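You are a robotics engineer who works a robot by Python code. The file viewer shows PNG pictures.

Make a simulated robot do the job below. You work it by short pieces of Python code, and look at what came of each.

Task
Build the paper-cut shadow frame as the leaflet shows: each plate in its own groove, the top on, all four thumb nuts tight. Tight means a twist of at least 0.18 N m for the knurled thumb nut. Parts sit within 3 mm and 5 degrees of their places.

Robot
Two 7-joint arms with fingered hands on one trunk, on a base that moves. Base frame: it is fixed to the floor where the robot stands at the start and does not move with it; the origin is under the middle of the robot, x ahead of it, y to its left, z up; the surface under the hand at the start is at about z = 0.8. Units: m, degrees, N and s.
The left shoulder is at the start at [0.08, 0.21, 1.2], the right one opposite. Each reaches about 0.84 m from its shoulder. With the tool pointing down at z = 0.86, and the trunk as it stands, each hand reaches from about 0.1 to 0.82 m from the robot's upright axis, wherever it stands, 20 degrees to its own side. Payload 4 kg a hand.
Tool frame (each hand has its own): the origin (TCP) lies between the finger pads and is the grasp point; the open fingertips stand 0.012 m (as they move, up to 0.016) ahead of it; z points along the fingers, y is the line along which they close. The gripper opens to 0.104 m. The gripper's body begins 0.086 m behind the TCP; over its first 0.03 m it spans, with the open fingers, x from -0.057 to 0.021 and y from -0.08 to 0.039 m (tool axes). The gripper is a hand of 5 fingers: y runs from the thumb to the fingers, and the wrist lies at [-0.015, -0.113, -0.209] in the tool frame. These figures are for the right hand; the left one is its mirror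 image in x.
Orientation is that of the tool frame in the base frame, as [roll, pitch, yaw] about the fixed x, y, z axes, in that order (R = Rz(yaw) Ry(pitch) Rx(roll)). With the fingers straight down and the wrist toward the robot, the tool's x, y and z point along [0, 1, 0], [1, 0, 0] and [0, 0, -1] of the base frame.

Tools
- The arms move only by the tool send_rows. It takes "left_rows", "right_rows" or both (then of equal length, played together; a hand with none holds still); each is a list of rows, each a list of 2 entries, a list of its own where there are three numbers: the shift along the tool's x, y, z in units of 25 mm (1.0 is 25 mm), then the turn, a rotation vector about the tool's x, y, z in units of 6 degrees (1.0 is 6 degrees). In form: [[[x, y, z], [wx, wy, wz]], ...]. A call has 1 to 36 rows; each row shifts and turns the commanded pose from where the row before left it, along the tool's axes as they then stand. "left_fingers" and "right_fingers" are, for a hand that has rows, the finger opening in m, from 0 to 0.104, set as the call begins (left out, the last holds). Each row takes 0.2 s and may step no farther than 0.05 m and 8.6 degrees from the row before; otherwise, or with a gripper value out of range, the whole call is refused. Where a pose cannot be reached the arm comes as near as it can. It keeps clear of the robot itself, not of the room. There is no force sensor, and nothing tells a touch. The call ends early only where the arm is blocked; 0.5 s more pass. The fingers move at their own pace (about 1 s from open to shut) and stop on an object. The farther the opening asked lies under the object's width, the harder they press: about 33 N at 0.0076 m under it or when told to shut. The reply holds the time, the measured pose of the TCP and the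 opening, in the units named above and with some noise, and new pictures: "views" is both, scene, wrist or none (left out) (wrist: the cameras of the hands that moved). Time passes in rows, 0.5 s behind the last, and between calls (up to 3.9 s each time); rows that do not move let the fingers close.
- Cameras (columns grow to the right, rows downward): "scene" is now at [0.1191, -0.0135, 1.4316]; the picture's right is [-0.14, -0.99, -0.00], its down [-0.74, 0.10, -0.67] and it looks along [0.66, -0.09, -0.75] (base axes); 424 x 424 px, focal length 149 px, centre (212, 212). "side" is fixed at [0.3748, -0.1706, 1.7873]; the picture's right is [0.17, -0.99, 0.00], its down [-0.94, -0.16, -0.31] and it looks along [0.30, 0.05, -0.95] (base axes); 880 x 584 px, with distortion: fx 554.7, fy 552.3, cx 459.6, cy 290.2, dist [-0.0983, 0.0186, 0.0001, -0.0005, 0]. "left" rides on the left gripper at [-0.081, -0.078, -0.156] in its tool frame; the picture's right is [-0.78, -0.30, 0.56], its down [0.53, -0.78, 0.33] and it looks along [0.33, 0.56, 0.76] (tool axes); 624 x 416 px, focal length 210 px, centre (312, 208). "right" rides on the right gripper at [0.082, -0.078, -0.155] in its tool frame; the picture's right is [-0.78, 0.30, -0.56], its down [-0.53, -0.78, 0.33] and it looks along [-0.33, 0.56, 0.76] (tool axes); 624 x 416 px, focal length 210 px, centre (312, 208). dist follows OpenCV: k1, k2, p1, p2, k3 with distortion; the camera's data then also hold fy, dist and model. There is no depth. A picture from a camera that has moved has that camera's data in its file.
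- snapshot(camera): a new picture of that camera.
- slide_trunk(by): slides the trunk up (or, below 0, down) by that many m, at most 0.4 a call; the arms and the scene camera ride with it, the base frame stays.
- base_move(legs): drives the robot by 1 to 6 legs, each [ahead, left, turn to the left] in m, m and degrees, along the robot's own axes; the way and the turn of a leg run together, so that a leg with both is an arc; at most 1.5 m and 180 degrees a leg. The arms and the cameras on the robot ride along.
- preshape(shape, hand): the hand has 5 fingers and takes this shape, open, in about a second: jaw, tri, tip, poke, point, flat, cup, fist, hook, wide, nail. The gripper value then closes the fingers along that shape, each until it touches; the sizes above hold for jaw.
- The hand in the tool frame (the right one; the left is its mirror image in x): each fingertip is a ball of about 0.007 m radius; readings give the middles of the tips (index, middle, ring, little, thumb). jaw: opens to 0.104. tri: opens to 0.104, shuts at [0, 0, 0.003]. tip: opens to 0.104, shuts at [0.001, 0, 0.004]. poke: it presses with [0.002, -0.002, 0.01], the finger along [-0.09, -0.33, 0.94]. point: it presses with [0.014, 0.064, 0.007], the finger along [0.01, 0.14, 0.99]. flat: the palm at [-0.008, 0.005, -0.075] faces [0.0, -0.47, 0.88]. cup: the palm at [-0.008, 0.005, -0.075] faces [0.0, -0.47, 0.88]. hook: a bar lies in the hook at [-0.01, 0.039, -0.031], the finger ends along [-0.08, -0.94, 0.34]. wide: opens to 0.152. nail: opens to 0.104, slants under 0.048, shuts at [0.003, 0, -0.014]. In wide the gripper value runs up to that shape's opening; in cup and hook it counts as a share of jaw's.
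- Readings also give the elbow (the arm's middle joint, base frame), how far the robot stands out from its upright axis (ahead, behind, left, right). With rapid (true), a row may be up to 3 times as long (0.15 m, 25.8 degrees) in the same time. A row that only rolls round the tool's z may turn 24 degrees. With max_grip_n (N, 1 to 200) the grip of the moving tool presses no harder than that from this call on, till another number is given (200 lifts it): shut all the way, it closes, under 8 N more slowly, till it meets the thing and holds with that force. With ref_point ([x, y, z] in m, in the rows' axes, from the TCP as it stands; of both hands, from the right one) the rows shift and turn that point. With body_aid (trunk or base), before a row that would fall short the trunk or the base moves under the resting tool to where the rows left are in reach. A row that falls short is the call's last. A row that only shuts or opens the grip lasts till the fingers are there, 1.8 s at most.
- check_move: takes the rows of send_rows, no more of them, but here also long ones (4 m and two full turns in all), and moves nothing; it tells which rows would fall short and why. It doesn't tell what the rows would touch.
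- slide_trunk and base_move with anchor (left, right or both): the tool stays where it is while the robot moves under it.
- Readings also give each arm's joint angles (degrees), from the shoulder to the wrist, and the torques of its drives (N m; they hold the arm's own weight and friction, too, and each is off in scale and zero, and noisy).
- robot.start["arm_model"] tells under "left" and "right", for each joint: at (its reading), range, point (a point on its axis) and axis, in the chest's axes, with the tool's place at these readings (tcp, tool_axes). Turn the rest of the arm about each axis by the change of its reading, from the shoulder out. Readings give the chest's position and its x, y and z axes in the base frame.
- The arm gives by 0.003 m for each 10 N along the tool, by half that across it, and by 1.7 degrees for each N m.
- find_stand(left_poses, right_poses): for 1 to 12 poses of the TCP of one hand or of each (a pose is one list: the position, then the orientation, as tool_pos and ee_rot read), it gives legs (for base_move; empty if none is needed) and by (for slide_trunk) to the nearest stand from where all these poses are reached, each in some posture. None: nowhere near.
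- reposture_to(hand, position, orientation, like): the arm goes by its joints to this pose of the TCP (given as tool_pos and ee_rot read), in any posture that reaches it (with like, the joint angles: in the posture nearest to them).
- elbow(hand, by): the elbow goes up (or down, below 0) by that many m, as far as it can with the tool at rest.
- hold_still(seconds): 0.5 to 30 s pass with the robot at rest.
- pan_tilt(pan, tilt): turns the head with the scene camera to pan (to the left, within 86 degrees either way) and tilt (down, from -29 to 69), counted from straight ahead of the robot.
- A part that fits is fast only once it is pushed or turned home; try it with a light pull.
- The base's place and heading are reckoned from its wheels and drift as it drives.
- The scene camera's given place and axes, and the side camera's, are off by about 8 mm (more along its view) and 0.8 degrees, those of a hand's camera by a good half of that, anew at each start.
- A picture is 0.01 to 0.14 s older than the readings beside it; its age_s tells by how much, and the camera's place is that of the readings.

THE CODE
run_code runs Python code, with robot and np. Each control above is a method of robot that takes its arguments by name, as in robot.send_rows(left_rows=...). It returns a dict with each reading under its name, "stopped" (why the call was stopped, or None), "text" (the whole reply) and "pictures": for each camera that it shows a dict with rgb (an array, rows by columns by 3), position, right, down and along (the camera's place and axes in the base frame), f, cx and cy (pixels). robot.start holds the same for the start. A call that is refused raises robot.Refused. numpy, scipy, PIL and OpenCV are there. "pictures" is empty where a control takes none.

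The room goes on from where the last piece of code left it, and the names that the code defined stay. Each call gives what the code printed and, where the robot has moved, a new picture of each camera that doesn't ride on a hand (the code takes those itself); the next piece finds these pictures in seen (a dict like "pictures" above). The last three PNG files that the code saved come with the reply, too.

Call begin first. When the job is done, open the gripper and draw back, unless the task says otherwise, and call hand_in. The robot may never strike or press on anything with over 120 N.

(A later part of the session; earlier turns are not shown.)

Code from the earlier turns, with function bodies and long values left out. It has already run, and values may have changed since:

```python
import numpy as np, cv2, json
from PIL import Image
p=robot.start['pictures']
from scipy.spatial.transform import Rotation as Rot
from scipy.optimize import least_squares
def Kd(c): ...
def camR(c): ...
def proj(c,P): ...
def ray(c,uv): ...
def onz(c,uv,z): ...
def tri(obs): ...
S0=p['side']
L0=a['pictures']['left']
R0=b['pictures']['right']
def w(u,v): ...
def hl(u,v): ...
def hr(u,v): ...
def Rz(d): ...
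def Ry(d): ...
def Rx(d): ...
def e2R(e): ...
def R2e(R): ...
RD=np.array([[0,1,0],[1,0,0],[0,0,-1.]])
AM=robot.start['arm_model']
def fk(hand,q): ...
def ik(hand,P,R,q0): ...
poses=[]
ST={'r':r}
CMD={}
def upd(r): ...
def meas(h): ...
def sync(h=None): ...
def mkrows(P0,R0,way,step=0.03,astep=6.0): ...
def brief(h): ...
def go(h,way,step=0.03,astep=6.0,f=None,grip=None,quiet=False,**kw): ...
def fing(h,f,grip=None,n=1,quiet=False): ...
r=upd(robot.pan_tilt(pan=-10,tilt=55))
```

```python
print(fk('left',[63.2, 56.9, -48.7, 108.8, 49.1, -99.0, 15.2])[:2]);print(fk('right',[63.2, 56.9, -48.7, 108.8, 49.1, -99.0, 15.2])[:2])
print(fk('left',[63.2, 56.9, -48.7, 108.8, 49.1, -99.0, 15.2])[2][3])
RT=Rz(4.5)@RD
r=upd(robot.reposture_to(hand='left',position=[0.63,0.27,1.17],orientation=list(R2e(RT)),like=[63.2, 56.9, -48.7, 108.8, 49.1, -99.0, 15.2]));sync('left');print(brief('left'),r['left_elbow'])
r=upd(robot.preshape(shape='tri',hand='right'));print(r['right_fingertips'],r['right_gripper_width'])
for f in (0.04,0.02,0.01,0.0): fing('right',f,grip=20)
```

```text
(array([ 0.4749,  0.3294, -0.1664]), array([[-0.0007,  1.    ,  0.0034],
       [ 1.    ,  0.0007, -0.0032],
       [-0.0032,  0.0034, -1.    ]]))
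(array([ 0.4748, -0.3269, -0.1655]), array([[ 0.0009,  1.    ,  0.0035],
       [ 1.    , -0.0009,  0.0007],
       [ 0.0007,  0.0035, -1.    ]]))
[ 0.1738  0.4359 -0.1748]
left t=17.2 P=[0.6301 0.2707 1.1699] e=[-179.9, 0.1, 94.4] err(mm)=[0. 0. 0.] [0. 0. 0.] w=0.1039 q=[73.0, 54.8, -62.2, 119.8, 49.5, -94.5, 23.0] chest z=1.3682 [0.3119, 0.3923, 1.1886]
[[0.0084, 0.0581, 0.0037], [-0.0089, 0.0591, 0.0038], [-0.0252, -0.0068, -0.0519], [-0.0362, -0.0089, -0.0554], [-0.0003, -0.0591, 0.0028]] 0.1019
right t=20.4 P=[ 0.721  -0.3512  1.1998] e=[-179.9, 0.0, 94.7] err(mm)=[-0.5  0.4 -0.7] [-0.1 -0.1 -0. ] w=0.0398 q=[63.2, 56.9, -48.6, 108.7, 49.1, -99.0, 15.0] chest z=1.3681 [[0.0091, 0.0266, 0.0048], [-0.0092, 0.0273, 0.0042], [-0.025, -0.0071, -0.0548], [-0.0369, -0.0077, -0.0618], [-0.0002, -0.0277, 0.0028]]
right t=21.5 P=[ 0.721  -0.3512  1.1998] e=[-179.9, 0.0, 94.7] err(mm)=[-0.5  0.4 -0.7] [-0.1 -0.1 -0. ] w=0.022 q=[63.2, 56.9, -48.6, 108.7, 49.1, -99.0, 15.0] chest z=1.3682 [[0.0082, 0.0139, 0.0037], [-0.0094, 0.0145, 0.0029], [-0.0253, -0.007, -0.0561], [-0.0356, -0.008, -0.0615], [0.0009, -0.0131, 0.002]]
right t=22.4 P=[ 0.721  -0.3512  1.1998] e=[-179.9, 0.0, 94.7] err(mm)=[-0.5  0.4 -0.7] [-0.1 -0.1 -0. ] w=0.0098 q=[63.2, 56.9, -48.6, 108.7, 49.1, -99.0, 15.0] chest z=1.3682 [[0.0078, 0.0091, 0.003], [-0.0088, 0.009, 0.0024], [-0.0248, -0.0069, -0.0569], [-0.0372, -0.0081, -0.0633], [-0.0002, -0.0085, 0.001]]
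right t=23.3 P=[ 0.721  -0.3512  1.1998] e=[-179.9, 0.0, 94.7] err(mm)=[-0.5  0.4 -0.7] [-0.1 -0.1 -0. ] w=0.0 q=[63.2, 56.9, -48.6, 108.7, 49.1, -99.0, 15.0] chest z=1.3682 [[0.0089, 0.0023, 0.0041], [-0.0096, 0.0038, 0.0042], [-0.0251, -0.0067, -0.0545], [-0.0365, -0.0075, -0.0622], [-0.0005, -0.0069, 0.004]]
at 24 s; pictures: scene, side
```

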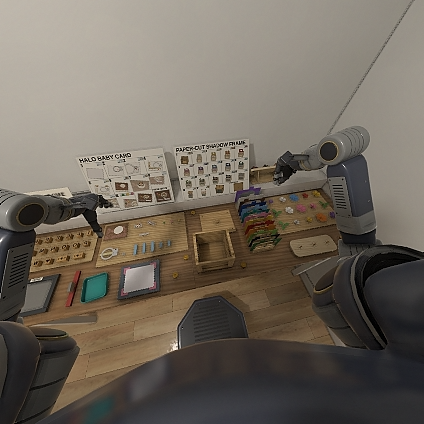

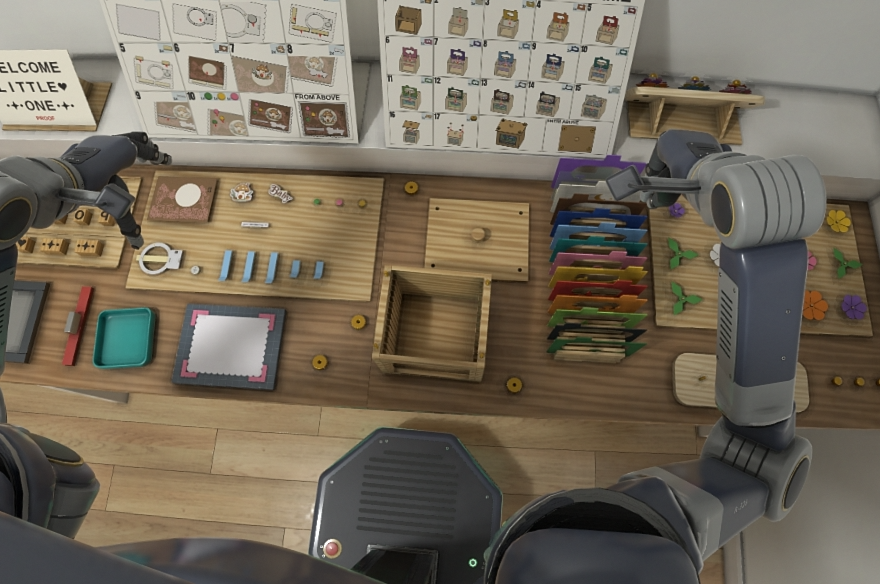

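```python
VIEWS={}
def snap(cam,name=None):
    r=robot.snapshot(camera=cam); c=dict(r['pictures'][cam]); 
    if cam in('left','right'):
        c['P'],c['R']=meas(cam); c['tips']=np.array(ST['r'][cam+'_fingertips'])
    c['cam']=cam
    if name: VIEWS[name]=c
    return c
def save(c,fn,box=None,z=2,marks=None,lines=None,grid=False):
    im=c['rgb'] if isinstance(c,dict) else c
    H,W=im.shape[:2]
    if box is None: box=(0,0,W,H)
    x0,y0,x1,y1=[int(round(v)) for v in box]
    I=Image.fromarray(im).crop((x0,y0,x1,y1)).resize((int((x1-x0)*z),int((y1-y0)*z)),Image.BICUBIC)
    A=np.array(I)
    T=lambda uv:(int(round((uv[0]-x0)*z*16)),int(round((uv[1]-y0)*z*16)))
    if marks is not None:
        for uv in marks: cv2.circle(A,T(uv),40,(255,0,255),-1,cv2.LINE_AA,4)
    if lines is not None:
        for l in lines: cv2.line(A,T(l[0]),T(l[1]),l[2] if len(l)>2 else (0,255,255),1,cv2.LINE_AA,4)
    if fn: Image.fromarray(A).save(fn)
    return A
print(tri([(S0,(385,148)),(L0,hl(678,287))]))
sc0=p['scene'];sc1=seen['scene']
print('TL',tri([(L0,hl(508,77)),(sc0,(176,120))]))
print('TR',tri([(R0,hr(775,877)),(sc0,(245,115))]))
fing('right',0.03)
go('right',[((0.72,-0.2,1.1),RT)]);v=snap('right','a1');save(v,'a1.png')
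go('right',[((0.62,-0.17,1.03),RT)]);v=snap('right','a2');save(v,'a2.png')
go('right',[((0.72,-0.38,1.05),RT)]);v=snap('right','a3');save(v,'a3.png')
print({k:x for k,x in v.items() if k!='rgb'})
```

```text
(array([0.8886, 0.0515, 0.933 ]), [array([1.2, 0.9]), array([-1. ,  0.1])])
TL (array([0.6604, 0.027 , 1.2747]), [array([-0. , -0.9]), array([-0.1,  0.1])])
TR (array([ 1.0507, -0.3296,  1.1689]), [array([ 1. , -0.7]), array([-0.2,  0.5])])
right t=25.1 P=[ 0.721  -0.3512  1.1998] e=[-179.9, 0.0, 94.7] err(mm)=[-0.5  0.4 -0.7] [-0.1 -0.1 -0. ] w=0.028 q=[63.2, 56.9, -48.6, 108.7, 49.1, -99.0, 15.0] chest z=1.3682 [[0.0077, 0.0222, 0.0041], [-0.0085, 0.022, 0.0043], [-0.0251, -0.0067, -0.0545], [-0.0372, -0.0094, -0.0611], [0.0002, -0.0231, 0.0034]]
right t=27.6 P=[ 0.7182 -0.1993  1.0996] e=[-179.9, 0.0, 94.7] err(mm)=[-1.8  0.7 -0.4] [-0.   0.1  0.2] w=0.028 q=[48.0, 41.9, -67.0, 112.2, 23.0, -91.7, 34.0] chest z=1.3702
right t=29.1 P=[ 0.6189 -0.1683  1.0324] e=[179.9, -0.1, 94.6] err(mm)=[-1.1  1.7  2.4] [ 0.1 -0.1  0.1] w=0.028 q=[78.2, 23.9, -107.5, 124.9, 1.2, -85.9, 37.6] chest z=1.3707
right t=31.2 P=[ 0.7183 -0.3813  1.0483] e=[-179.9, -0.2, 94.6] err(mm)=[-1.7 -1.3 -1.7] [0.2 0.1 0.1] w=0.028 q=[84.3, 45.3, -78.2, 102.9, 42.6, -70.5, 7.0] chest z=1.3693
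{'position': array([ 0.6332, -0.3064,  1.2034]), 'right': array([ 0.3596, -0.7518,  0.5528]), 'down': array([-0.7319, -0.5946, -0.3327]), 'along': array([ 0.5788, -0.285 , -0.764 ]), 'f': 210.4, 'cx': 312.0, 'cy': 208.0, 'age_s': 0.049, 'P': array([ 0.7183, -0.3813,  1.0483]), 'R': array([[-0.0802,  0.9968, -0.002 ],
       [ 0.9968,  0.0802,  0.0033],
       [ 0.0035, -0.0017, -1.    ]]), 'tips': array([[ 0.0077,  0.0222,  0.0041],
       [-0.0085,  0.022 ,  0.0043],
       [-0.0251, -0.0067, -0.0545],
       [-0.0372, -0.0094, -0.0611],
       [ 0.0002, -0.0231,  0.0034]]), 'cam': 'right'}
at 31 s; pictures: scene, side, a1.png, a2.png, a3.png
```

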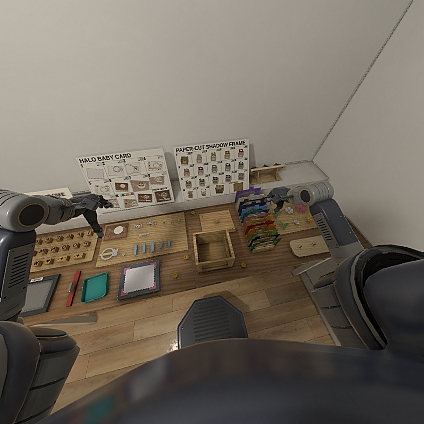

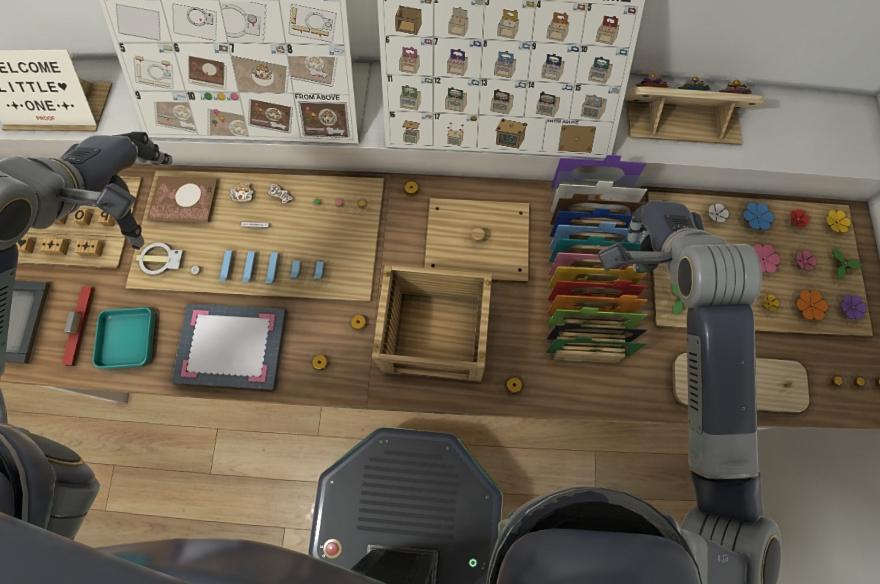

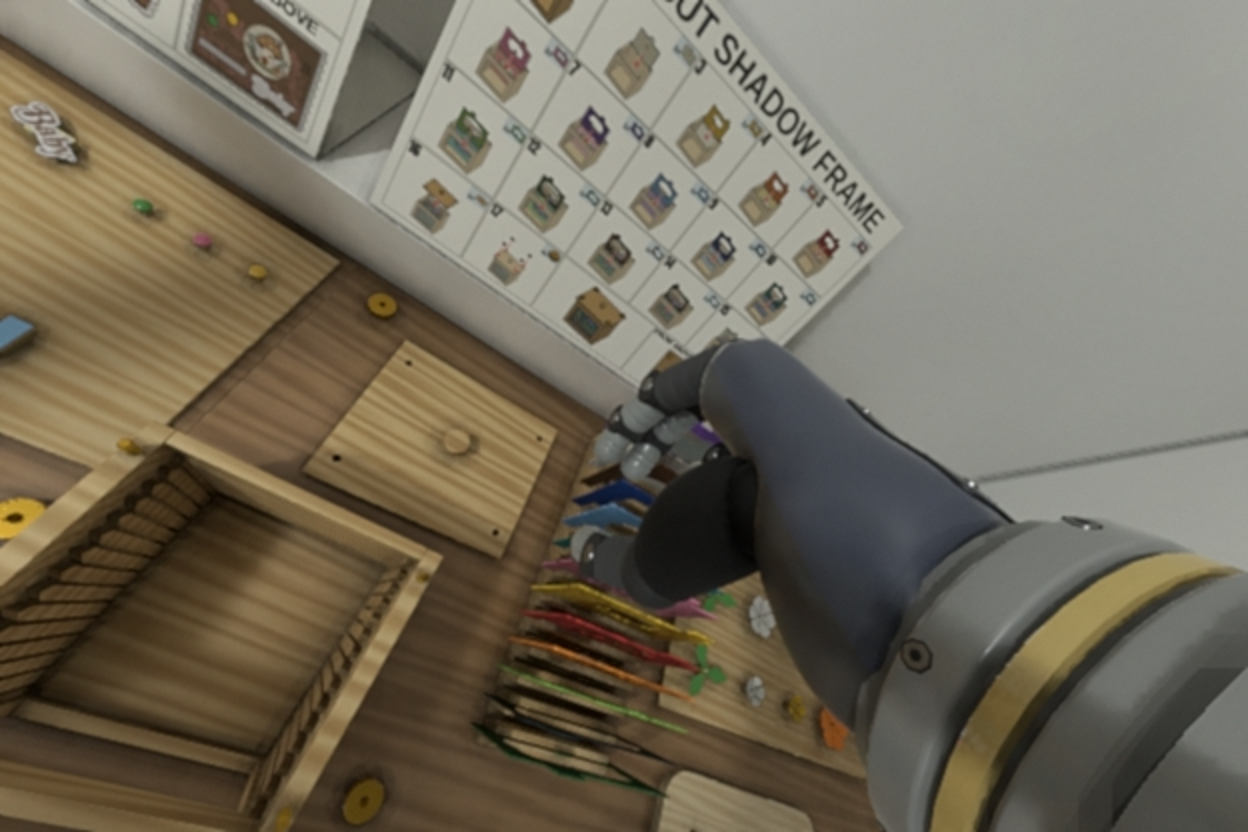

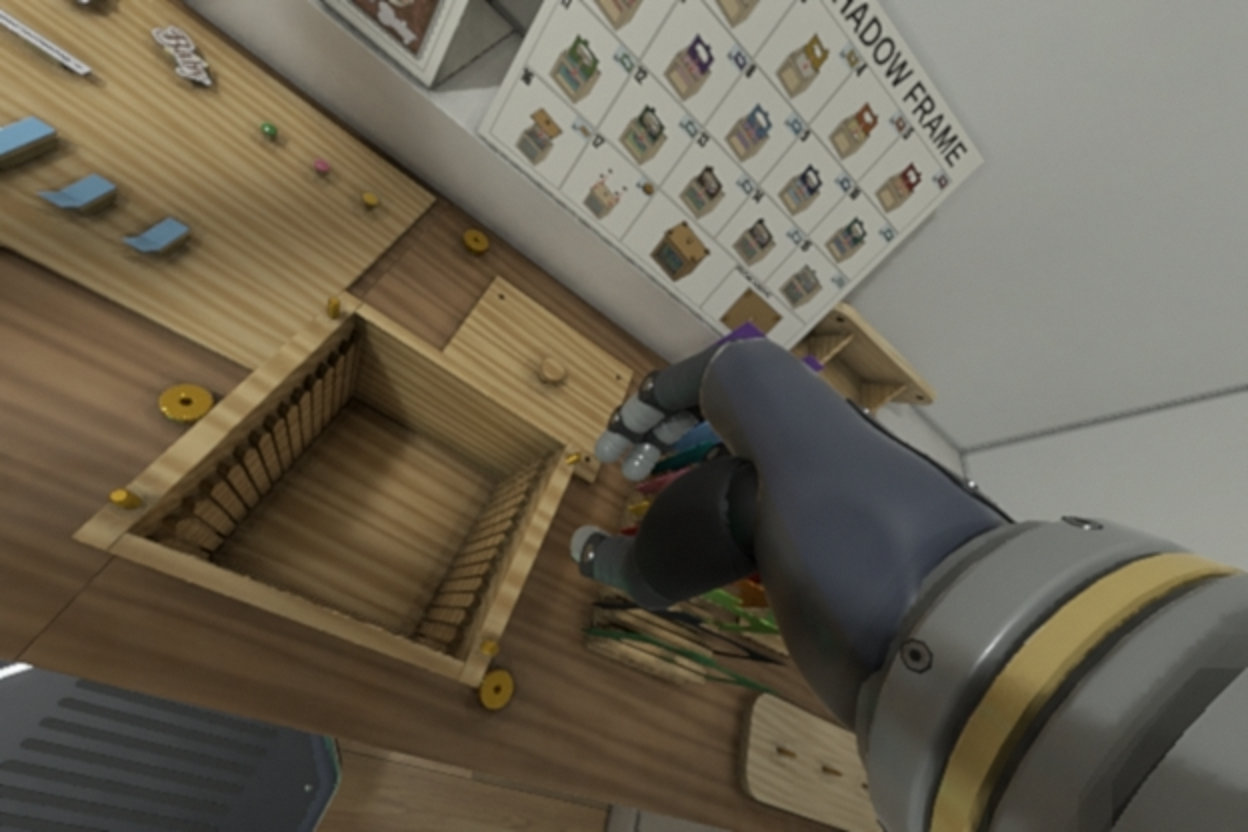

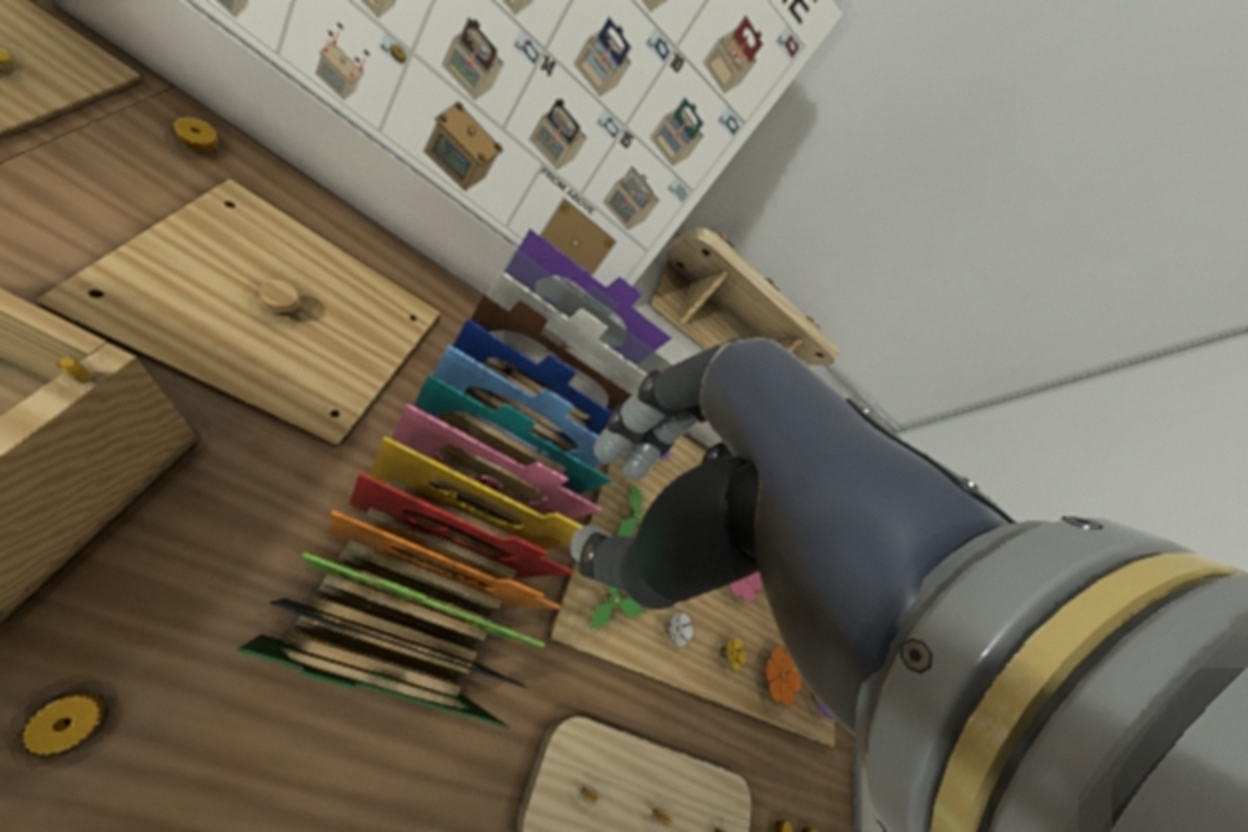

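```python
A1,A2,A3=VIEWS['a1'],VIEWS['a2'],VIEWS['a3']
h2=lambda u,v:(u/2,v/2)
TR=tri([(A1,h2(903,227)),(A2,h2(983,160)),(A3,h2(842,8))]);print('TR',TR)
BL=tri([(A1,h2(368,201)),(A2,h2(477,133))]);print('BL',BL)
go('right',[((0.80,-0.17,1.08),RT)]);snap('right','a4')
go('right',[((0.89,-0.13,1.06),RT)]);v=snap('right','a5');save(v,'a1.png')
go('right',[((0.90,-0.26,1.06),RT)]);v=snap('right','a6');save(v,'a2.png')
go('right',[((0.90,-0.36,1.06),RT)]);v=snap('right','a7');save(v,'a3.png')
```

```text
TR (array([ 1.1072, -0.3378,  1.1532]), [array([-0. , -0.2]), array([0.2, 0. ]), array([-0.2,  0.2])])
BL (array([0.9172, 0.0578, 0.8945]), [array([0.3, 0.3]), array([-0.2, -0.3])])
right t=33.4 P=[ 0.7984 -0.1716  1.0779] e=[179.9, -0.1, 94.5] err(mm)=[-1.6 -1.6 -2.1] [ 0.1 -0.1 -0. ] w=0.028 q=[38.2, 54.0, -70.3, 92.4, 28.7, -79.0, 40.7] chest z=1.3701
right t=34.7 P=[ 0.889  -0.1281  1.059 ] e=[179.9, -0.1, 94.6] err(mm)=[-1.   1.9 -1. ] [ 0.1 -0.1  0.1] w=0.028 q=[20.8, 61.4, -65.2, 64.7, 31.4, -67.3, 38.3] chest z=1.3702
right t=36.3 P=[ 0.9015 -0.2588  1.0567] e=[179.9, -0.2, 94.6] err(mm)=[ 1.5  1.2 -3.3] [ 0.2 -0.1  0.1] w=0.028 q=[36.5, 60.4, -64.0, 64.9, 39.5, -62.7, 21.1] chest z=1.3704
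right t=38.1 P=[ 0.8995 -0.3591  1.0612] e=[179.9, -0.2, 94.5] err(mm)=[-0.5  0.9  1.2] [ 0.2 -0.1 -0. ] w=0.028 q=[45.6, 61.4, -61.0, 61.1, 47.3, -61.0, 5.9] chest z=1.3702
at 38 s; pictures: scene, side, a1.png, a2.png, a3.png
```

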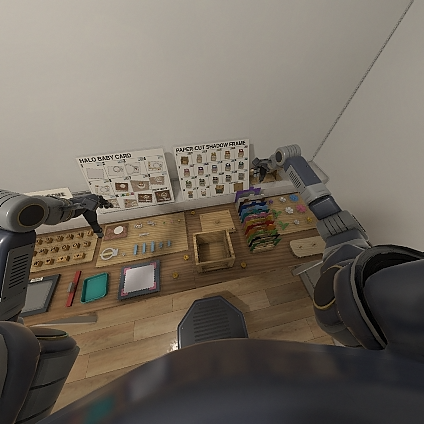

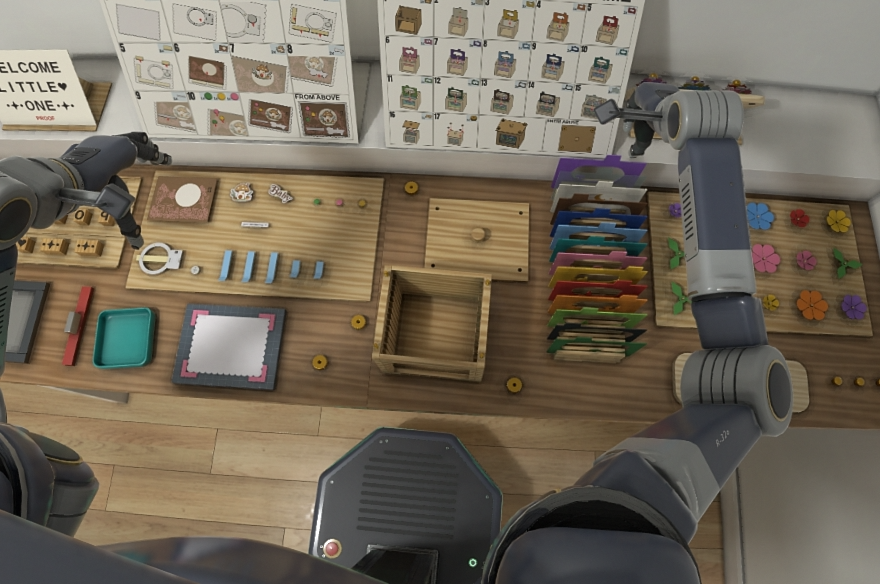

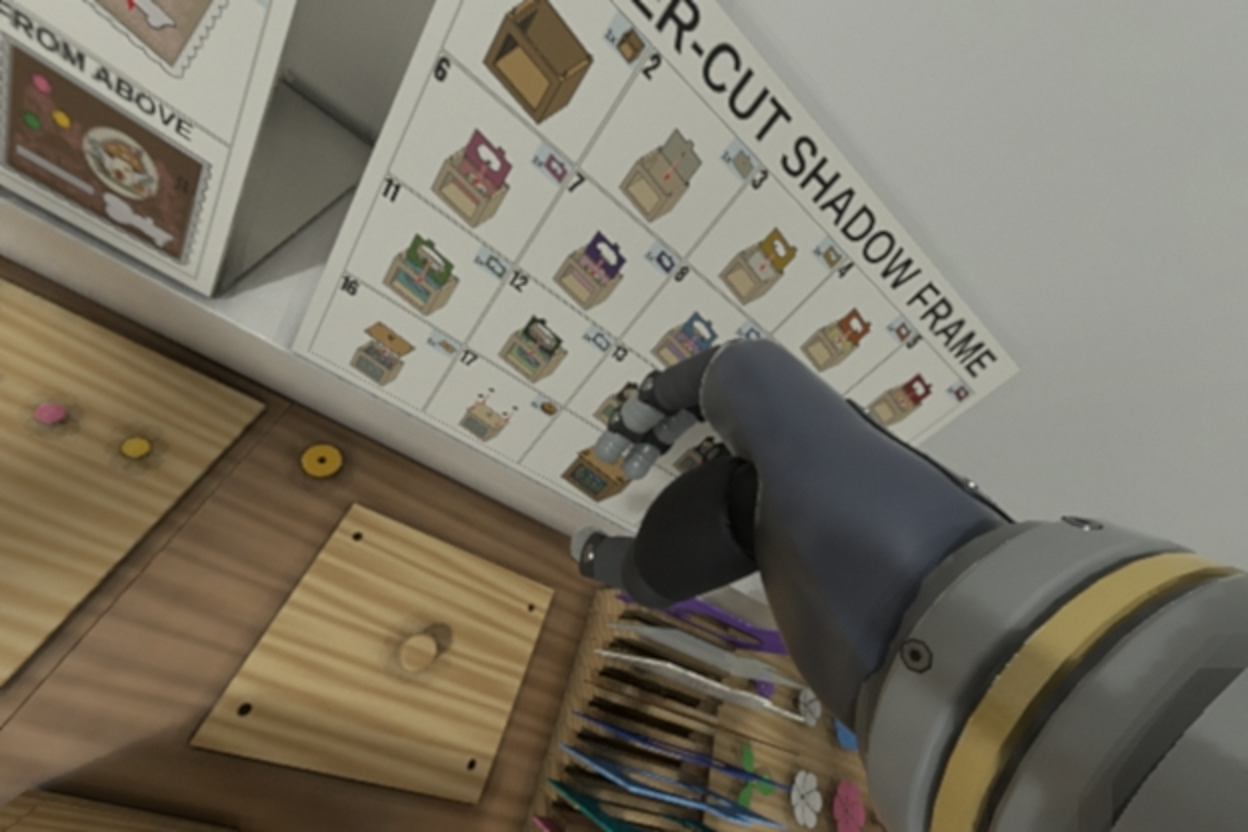

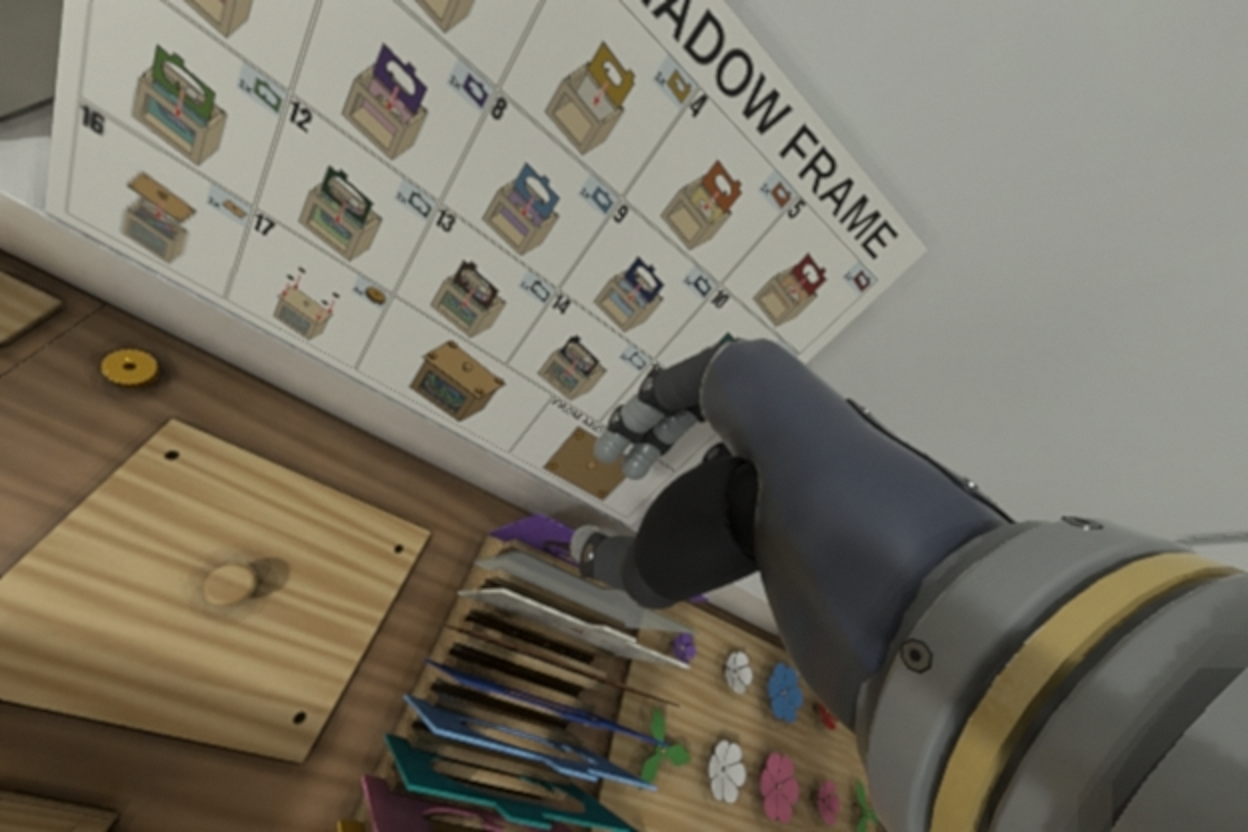

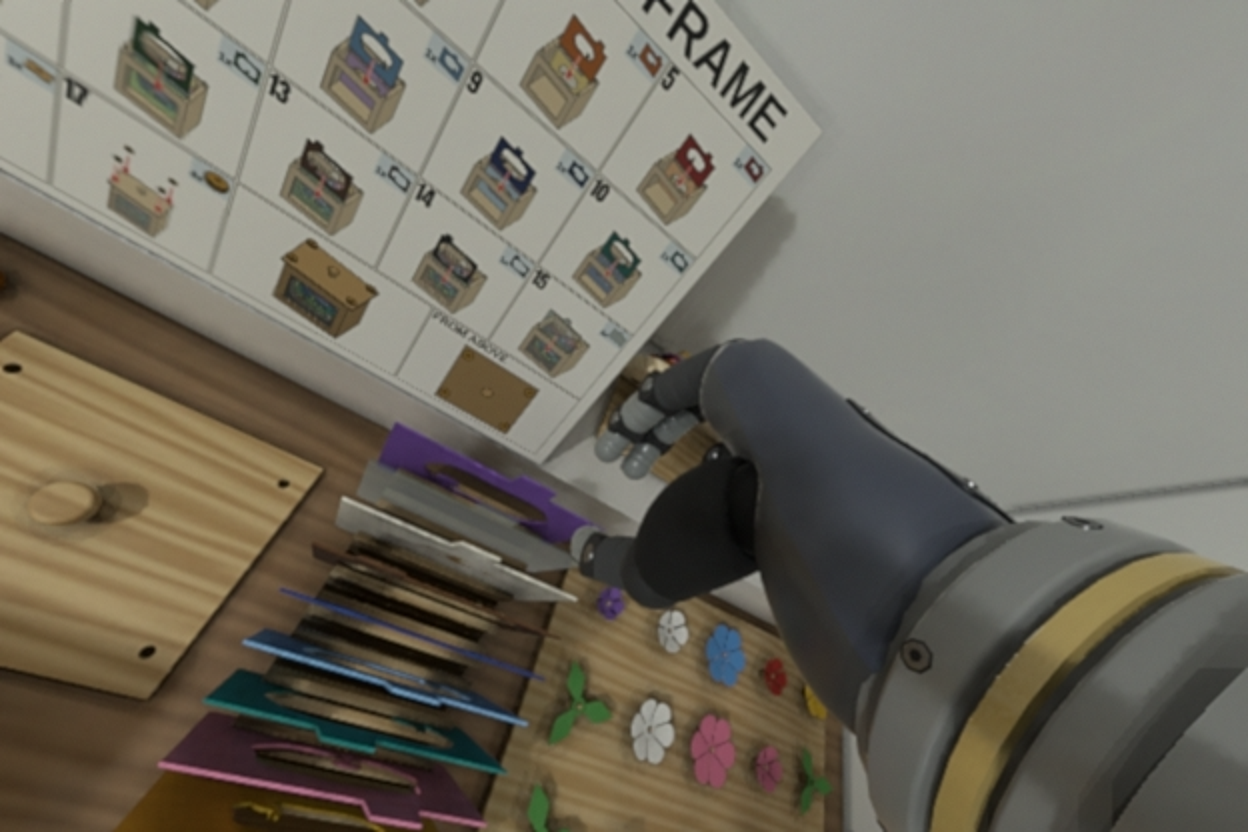

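```python
A5,A6,A7=VIEWS['a5'],VIEWS['a6'],VIEWS['a7']
TR=tri([(A1,h2(903,227)),(A5,h2(1019,370)),(A6,h2(927,250)),(A7,h2(821,131))]);print('TR',TR)
BL=tri([(A1,h2(368,201)),(A2,h2(477,133)),(A5,h2(290,351)),(A6,h2(45,210))]);print('BL',BL)
BR=tri([(A7,h2(542,463)),(A3,h2(628,285))]);print('BR',BR)
def rect(c,O,U,V,W,H,interp=cv2.INTER_CUBIC):
    uu,vv=np.meshgrid(np.arange(W)+.5,np.arange(H)+.5)
    P=O+uu[...,None]*U+vv[...,None]*V
    Q=(P-c['position'])@camR(c).T
    K,d=Kd(c)
    x=Q[...,0]/Q[...,2];y=Q[...,1]/Q[...,2];r2=x*x+y*y
    s=1+d[0]*r2+d[1]*r2*r2
    xd=x*s+2*d[2]*x*y+d[3]*(r2+2*x*x);yd=y*s+d[2]*(r2+2*y*y)+2*d[3]*x*y
    mx=(K[0,0]*xd+K[0,2]-.5).astype(np.float32);my=(K[1,1]*yd+K[1,2]-.5).astype(np.float32)
    mx[Q[...,2]<=0.01]=-10
    return cv2.remap(c['rgb'],mx,my,interp)
U=BR[0]-BL[0];V=BR[0]-TR[0];print(np.linalg.norm(U),np.linalg.norm(V))
LO=BL[0]-V
for n,v in zip(('a1','a2','a3'),(A5,A6,A7)):
    Image.fromarray(rect(v,LO,U/1500,V/1100,1500,1100)).save(n+'.png')
for i,(P,R) in enumerate([((0.78,-0.22,1.08),Rz(40)@RT),((0.74,-0.14,1.08),Rz(25)@Ry(-20)@RT),((0.78,-0.18,1.06),Rx(20)@RT),((0.80,-0.22,1.06),Rz(-35)@RT),((0.72,-0.22,1.06),Rx(-20)@Rz(-15)@RT),((0.70,-0.2,1.06),Ry(18)@RT),((0.66,-0.14,1.02),Rz(20)@RT),((0.64,-0.2,1.02),Rz(-20)@RT)]):
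    go('right',[(P,R)]);snap('right','b%d'%i)
```

```text
TR (array([ 1.1122, -0.3397,  1.1513]), [array([-0.6, -0. ]), array([0.3, 0.1]), array([ 0.2, -0.1]), array([0.4, 0.1])])
BL (array([0.9193, 0.059 , 0.8926]), [array([0.4, 0.1]), array([-0.4, -0.3]), array([ 0.7, -0.3]), array([-0.8,  0.6])])
BR (array([ 0.9405, -0.3451,  0.9542]), [array([1.3, 0.6]), array([-1. , -0.5])])
0.4092961887206879 0.26149232549582313
right t=40.1 P=[ 0.7802 -0.2182  1.0821] e=[-179.7, 0.1, 134.4] err(mm)=[0.2 1.8 2.1] [-0.3  0.1 -0.1] w=0.028 q=[51.7, 55.4, -67.6, 87.6, 63.0, -71.3, -17.0] chest z=1.3699
right t=41.5 P=[ 0.7401 -0.139   1.0822] e=[160.2, 1.6, 118.9] err(mm)=[0.1 1.  2.2] [-0.1  0.1 -0.3] w=0.028 q=[61.9, 29.4, -79.6, 111.2, 24.9, -57.0, 5.5] chest z=1.3701
right t=43.2 P=[ 0.7797 -0.179   1.0618] e=[178.4, -19.8, 94.6] err(mm)=[-0.3  1.   1.8] [-0.1  0.  -0.2] w=0.028 q=[49.7, 37.2, -61.7, 95.9, 36.6, -68.7, 27.6] chest z=1.3703
right t=45.7 P=[ 0.7972 -0.22    1.061 ] e=[-180.0, 0.1, 59.6] err(mm)=[-2.8  0.   1. ] [-0.1  0.1  0.1] w=0.028 q=[30.6, 46.6, -61.2, 89.0, 7.2, -95.9, 64.8] chest z=1.3683
right t=47.2 P=[ 0.7167 -0.2191  1.0605] e=[176.4, 19.6, 78.7] err(mm)=[-3.3  0.9  0.5] [ 0.1  0.2 -0.2] w=0.028 q=[37.7, 44.5, -80.1, 104.9, 0.0, -104.5, 51.2] chest z=1.3696
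right t=48.9 P=[ 0.6984 -0.1986  1.061 ] e=[-161.9, -1.3, 94.1] err(mm)=[-1.6  1.4  1. ] [-0.1  0.1 -0.2] w=0.028 q=[42.3, 44.9, -63.2, 100.5, 34.3, -99.8, 33.3] chest z=1.3708
right t=50.4 P=[ 0.6599 -0.139   1.0208] e=[-179.9, -0.1, 114.4] err(mm)=[-0.1  1.   0.8] [ 0.   0.1 -0.1] w=0.028 q=[62.7, 26.0, -88.0, 114.2, 17.9, -76.8, 16.2] chest z=1.3685
right t=52.2 P=[ 0.6413 -0.1983  1.0213] e=[-179.9, -0.3, 74.6] err(mm)=[1.3 1.7 1.3] [0.3 0.  0.1] w=0.028 q=[75.6, 11.9, -98.6, 119.6, -13.7, -90.7, 42.6] chest z=1.3685
at 52 s; pictures: scene, side, a1.png, a2.png, a3.png
```

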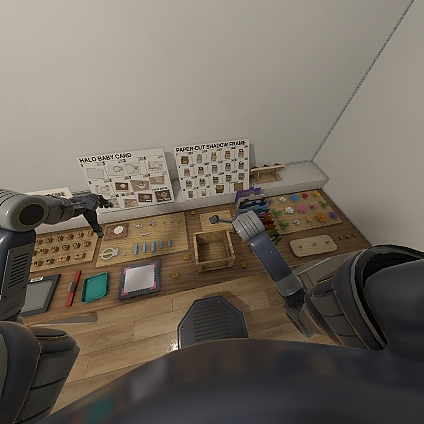

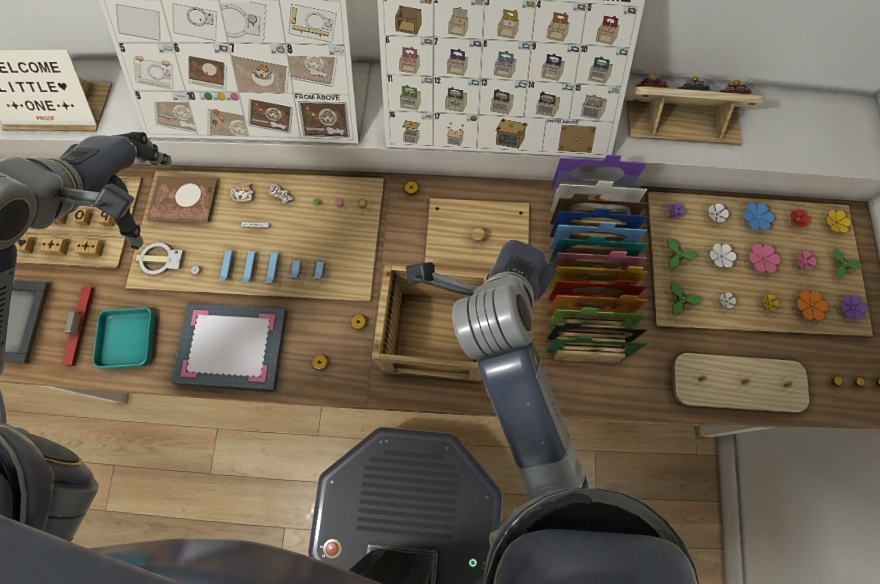

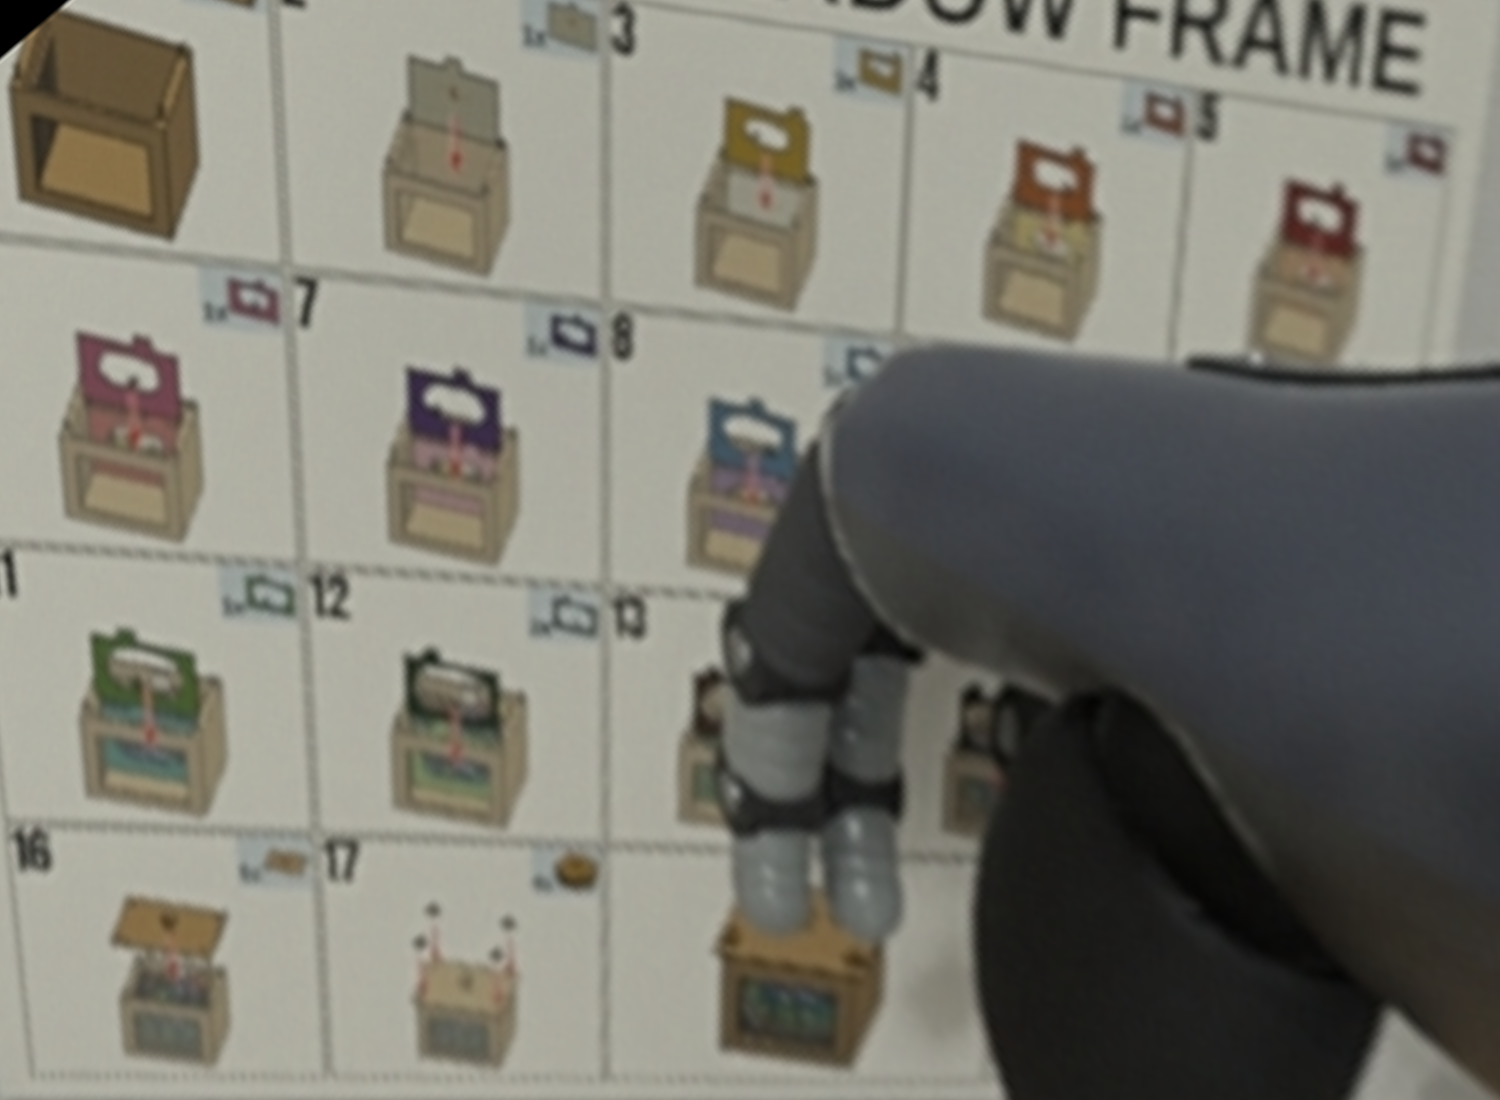

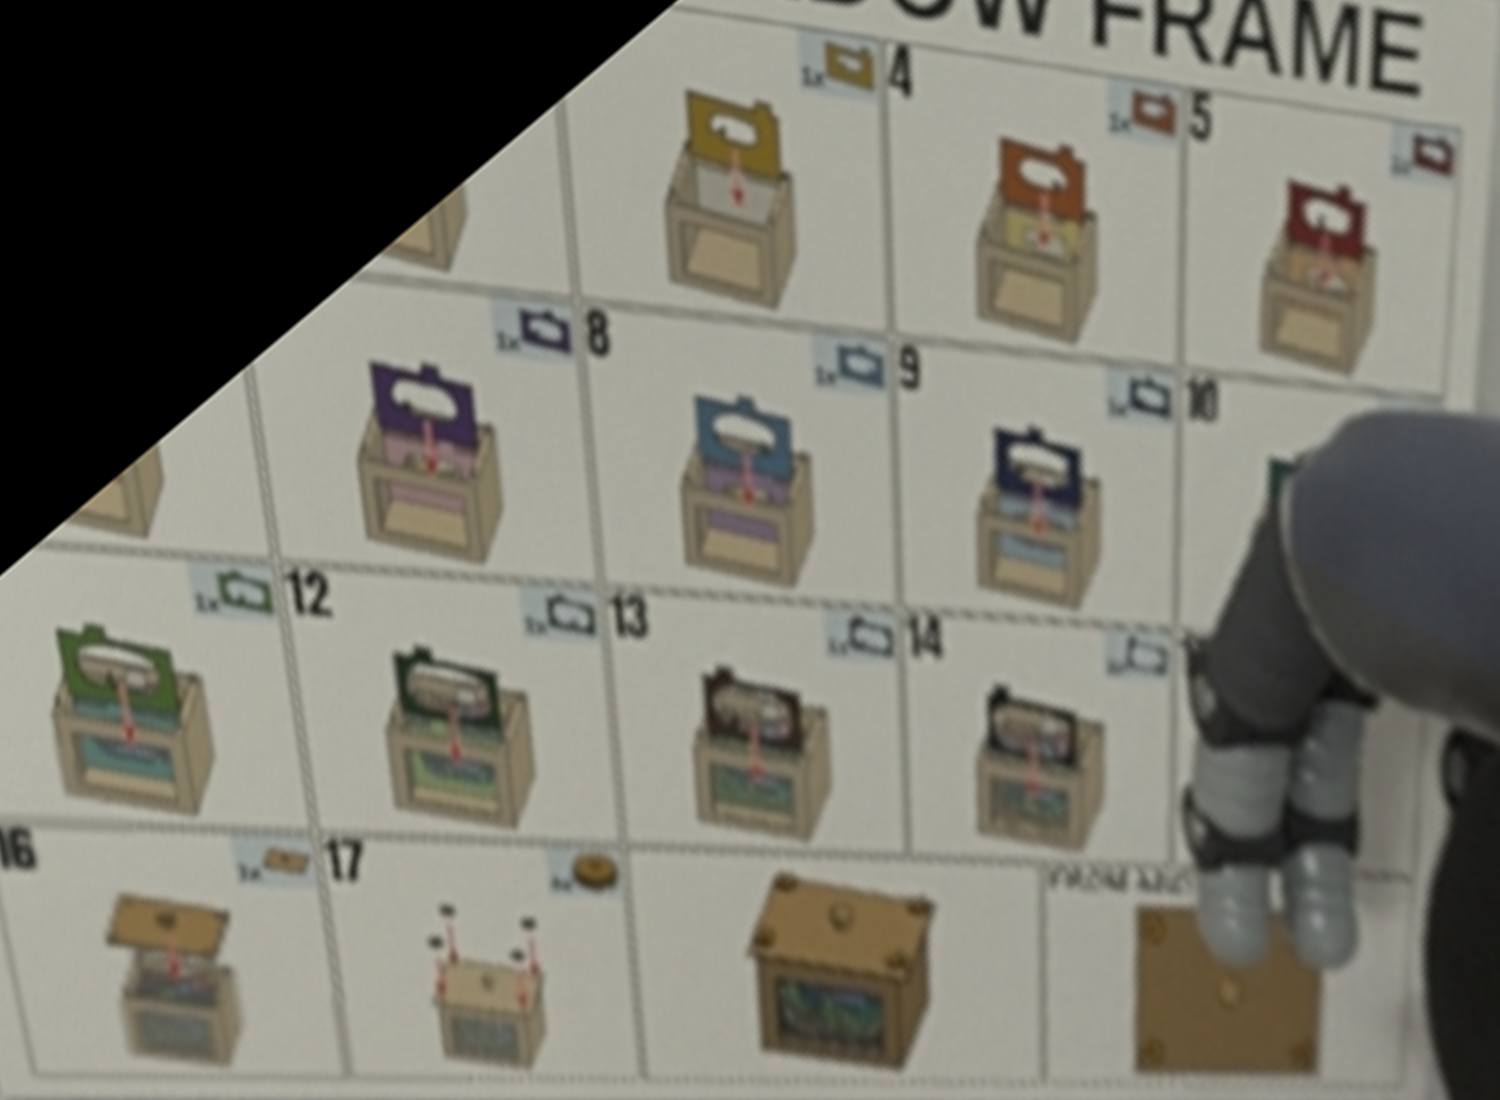

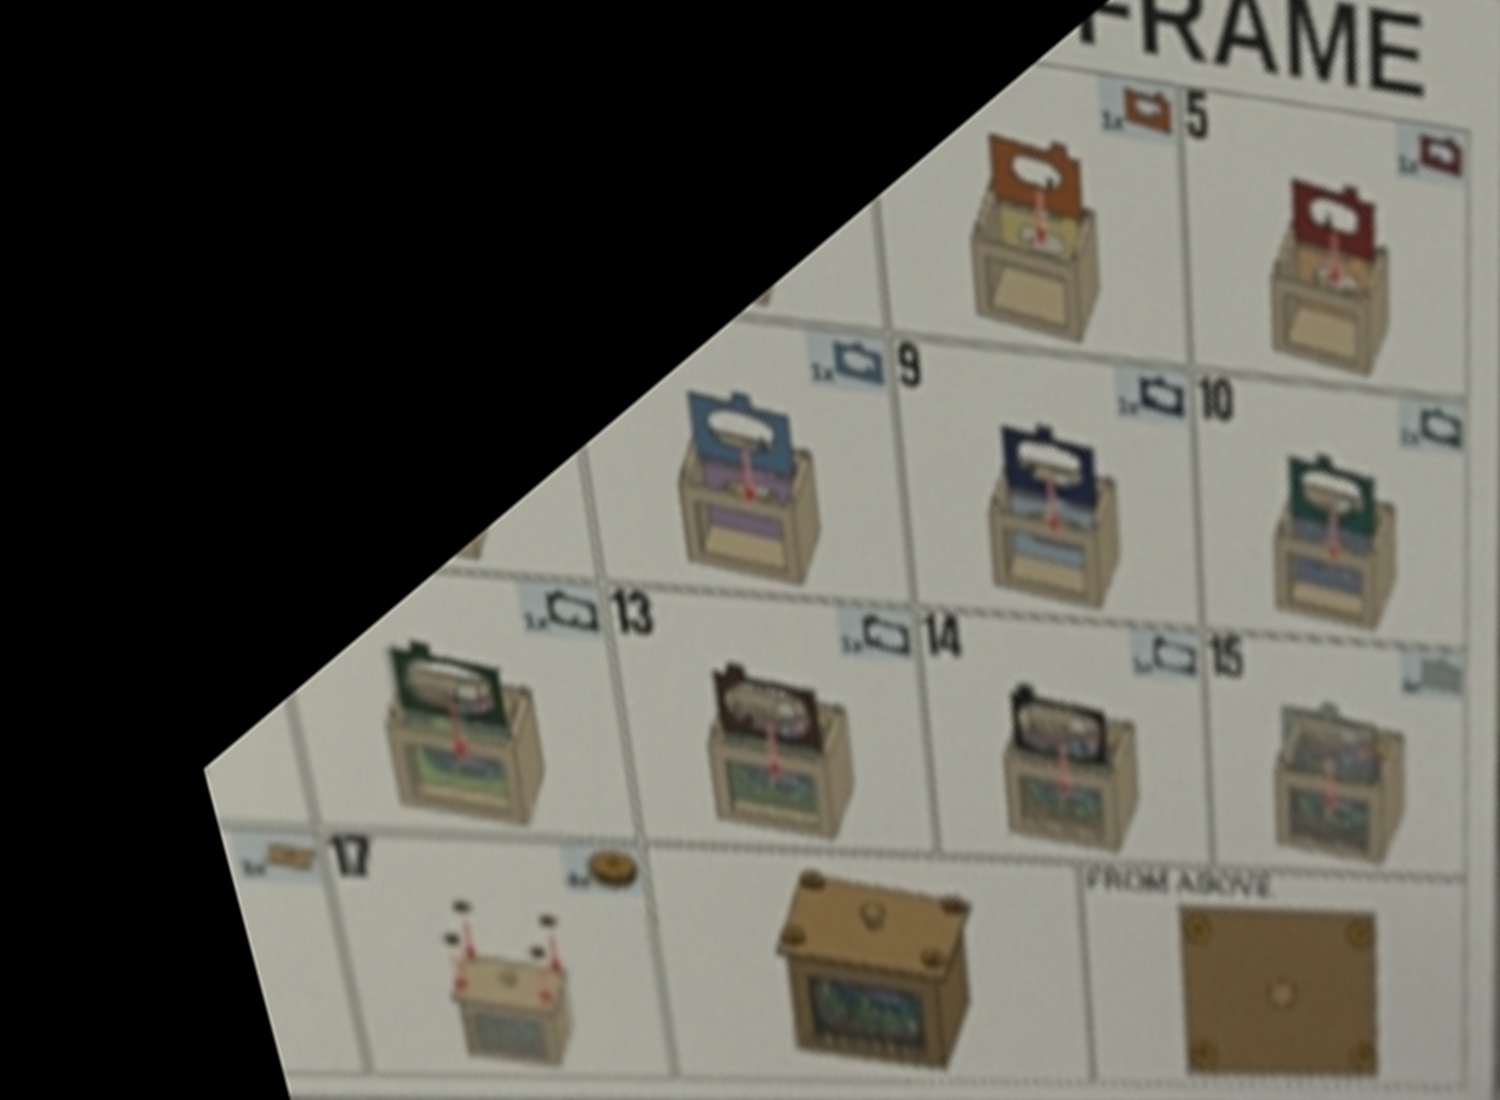

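```python
import pickle
LBL=BL[0];LTR=TR[0];dh=np.array([np.sin(np.radians(6.5)),-np.cos(np.radians(6.5)),0]);LBR=LBL+dh*((LTR-LBL)@dh);LV=LBR-LTR;LU=LBR-LBL;LO=LBL-LV
# hand mask (right camera), generous
HM={}
m=np.ones((416,624),np.uint8);cv2.fillPoly(m,[np.array([(278,262),(290,210),(318,178),(365,160),(400,165),(520,250),(624,265),(624,416),(425,416),(370,310),(310,312),(280,290)])],0);HM['right']=m;HM['left']=m[:,::-1].copy()
print(tri([(A1,h2(409,363)),(A3,h2(229,204)),(A5,h2(357,536)),(A6,h2(171,455))]))
print(tri([(A1,h2(540,438)),(A3,h2(413,317)),(A5,h2(531,607)),(A6,h2(398,548))]))
print(tri([(A1,h2(337,458)),(A3,h2(96,293)),(A5,h2(245,709))]))
print(tri([(A1,h2(496,532)),(A3,h2(335,413)),(A5,h2(471,765)),(A6,h2(299,717))]))
def gray(im): return cv2.cvtColor(im,cv2.COLOR_RGB2GRAY).astype(np.float32)
def track(ref,P,n,views,half=0.012,res=0.0005,search=0.007,thr=0.8):
    n=np.array(n,float);n/=np.linalg.norm(n);u=np.cross(n,[1,0.01,0.02]);u/=np.linalg.norm(u);v=np.cross(n,u)
    N=int(round(half/res));M=N+int(round(search/res))
    T=gray(rect(ref,P-(u+v)*res*N,u*res,v*res,2*N,2*N));out={}
    for k,c in views.items():
        O=P-(u+v)*res*M
        cs=proj(c,[O,O+2*M*res*u,O+2*M*res*v,O+2*M*res*(u+v),P])
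        H,W=c['rgb'].shape[:2]
        if (P-c['position'])@c['along']<0.05 or cs.min()<1 or cs[:,0].max()>W-2 or cs[:,1].max()>H-2: continue
        if c.get('cam') in HM and any(HM[c['cam']][int(y),int(x)]==0 for x,y in cs): continue
        I=gray(rect(c,O,u*res,v*res,2*M,2*M))
        s=cv2.matchTemplate(I,T,cv2.TM_CCOEFF_NORMED);j,i=np.unravel_index(s.argmax(),s.shape)
        if s[j,i]<thr or min(i,j)<1 or max(i,j)>=s.shape[0]-1: continue
        di=0.5*(s[j,i-1]-s[j,i+1])/(s[j,i-1]-2*s[j,i]+s[j,i+1]);dj=0.5*(s[j-1,i]-s[j+1,i])/(s[j-1,i]-2*s[j,i]+s[j+1,i])
        out[k]=proj(c,P+u*res*(i+di-(M-N))+v*res*(j+dj-(M-N)))[0]
    return out
tiles=[save(VIEWS['b%d'%i],None,z=1) for i in range(8)]
Image.fromarray(np.vstack([np.hstack(tiles[i:i+2]) for i in range(0,8,2)])).save('a1.png')
```

```text
(array([ 0.8536, -0.0464,  0.8009]), [array([-0.4, -0.2]), array([ 0.1, -0.1]), array([0.2, 0.2]), array([0.4, 0.2])])
(array([ 0.8718, -0.2092,  0.801 ]), [array([-0.5, -0.1]), array([-0.1, -0.1]), array([0.3, 0. ]), array([0.5, 0.2])])
(array([ 0.7346, -0.06  ,  0.8   ]), [array([-0.4, -0.3]), array([0.3, 0.2]), array([0.3, 0.3])])
(array([ 0.7524, -0.2227,  0.7997]), [array([-0.6, -0.2]), array([-0.2, -0.1]), array([ 0.5, -0.3]), array([0.6, 0.5])])
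at 52 s; pictures: a1.png
```

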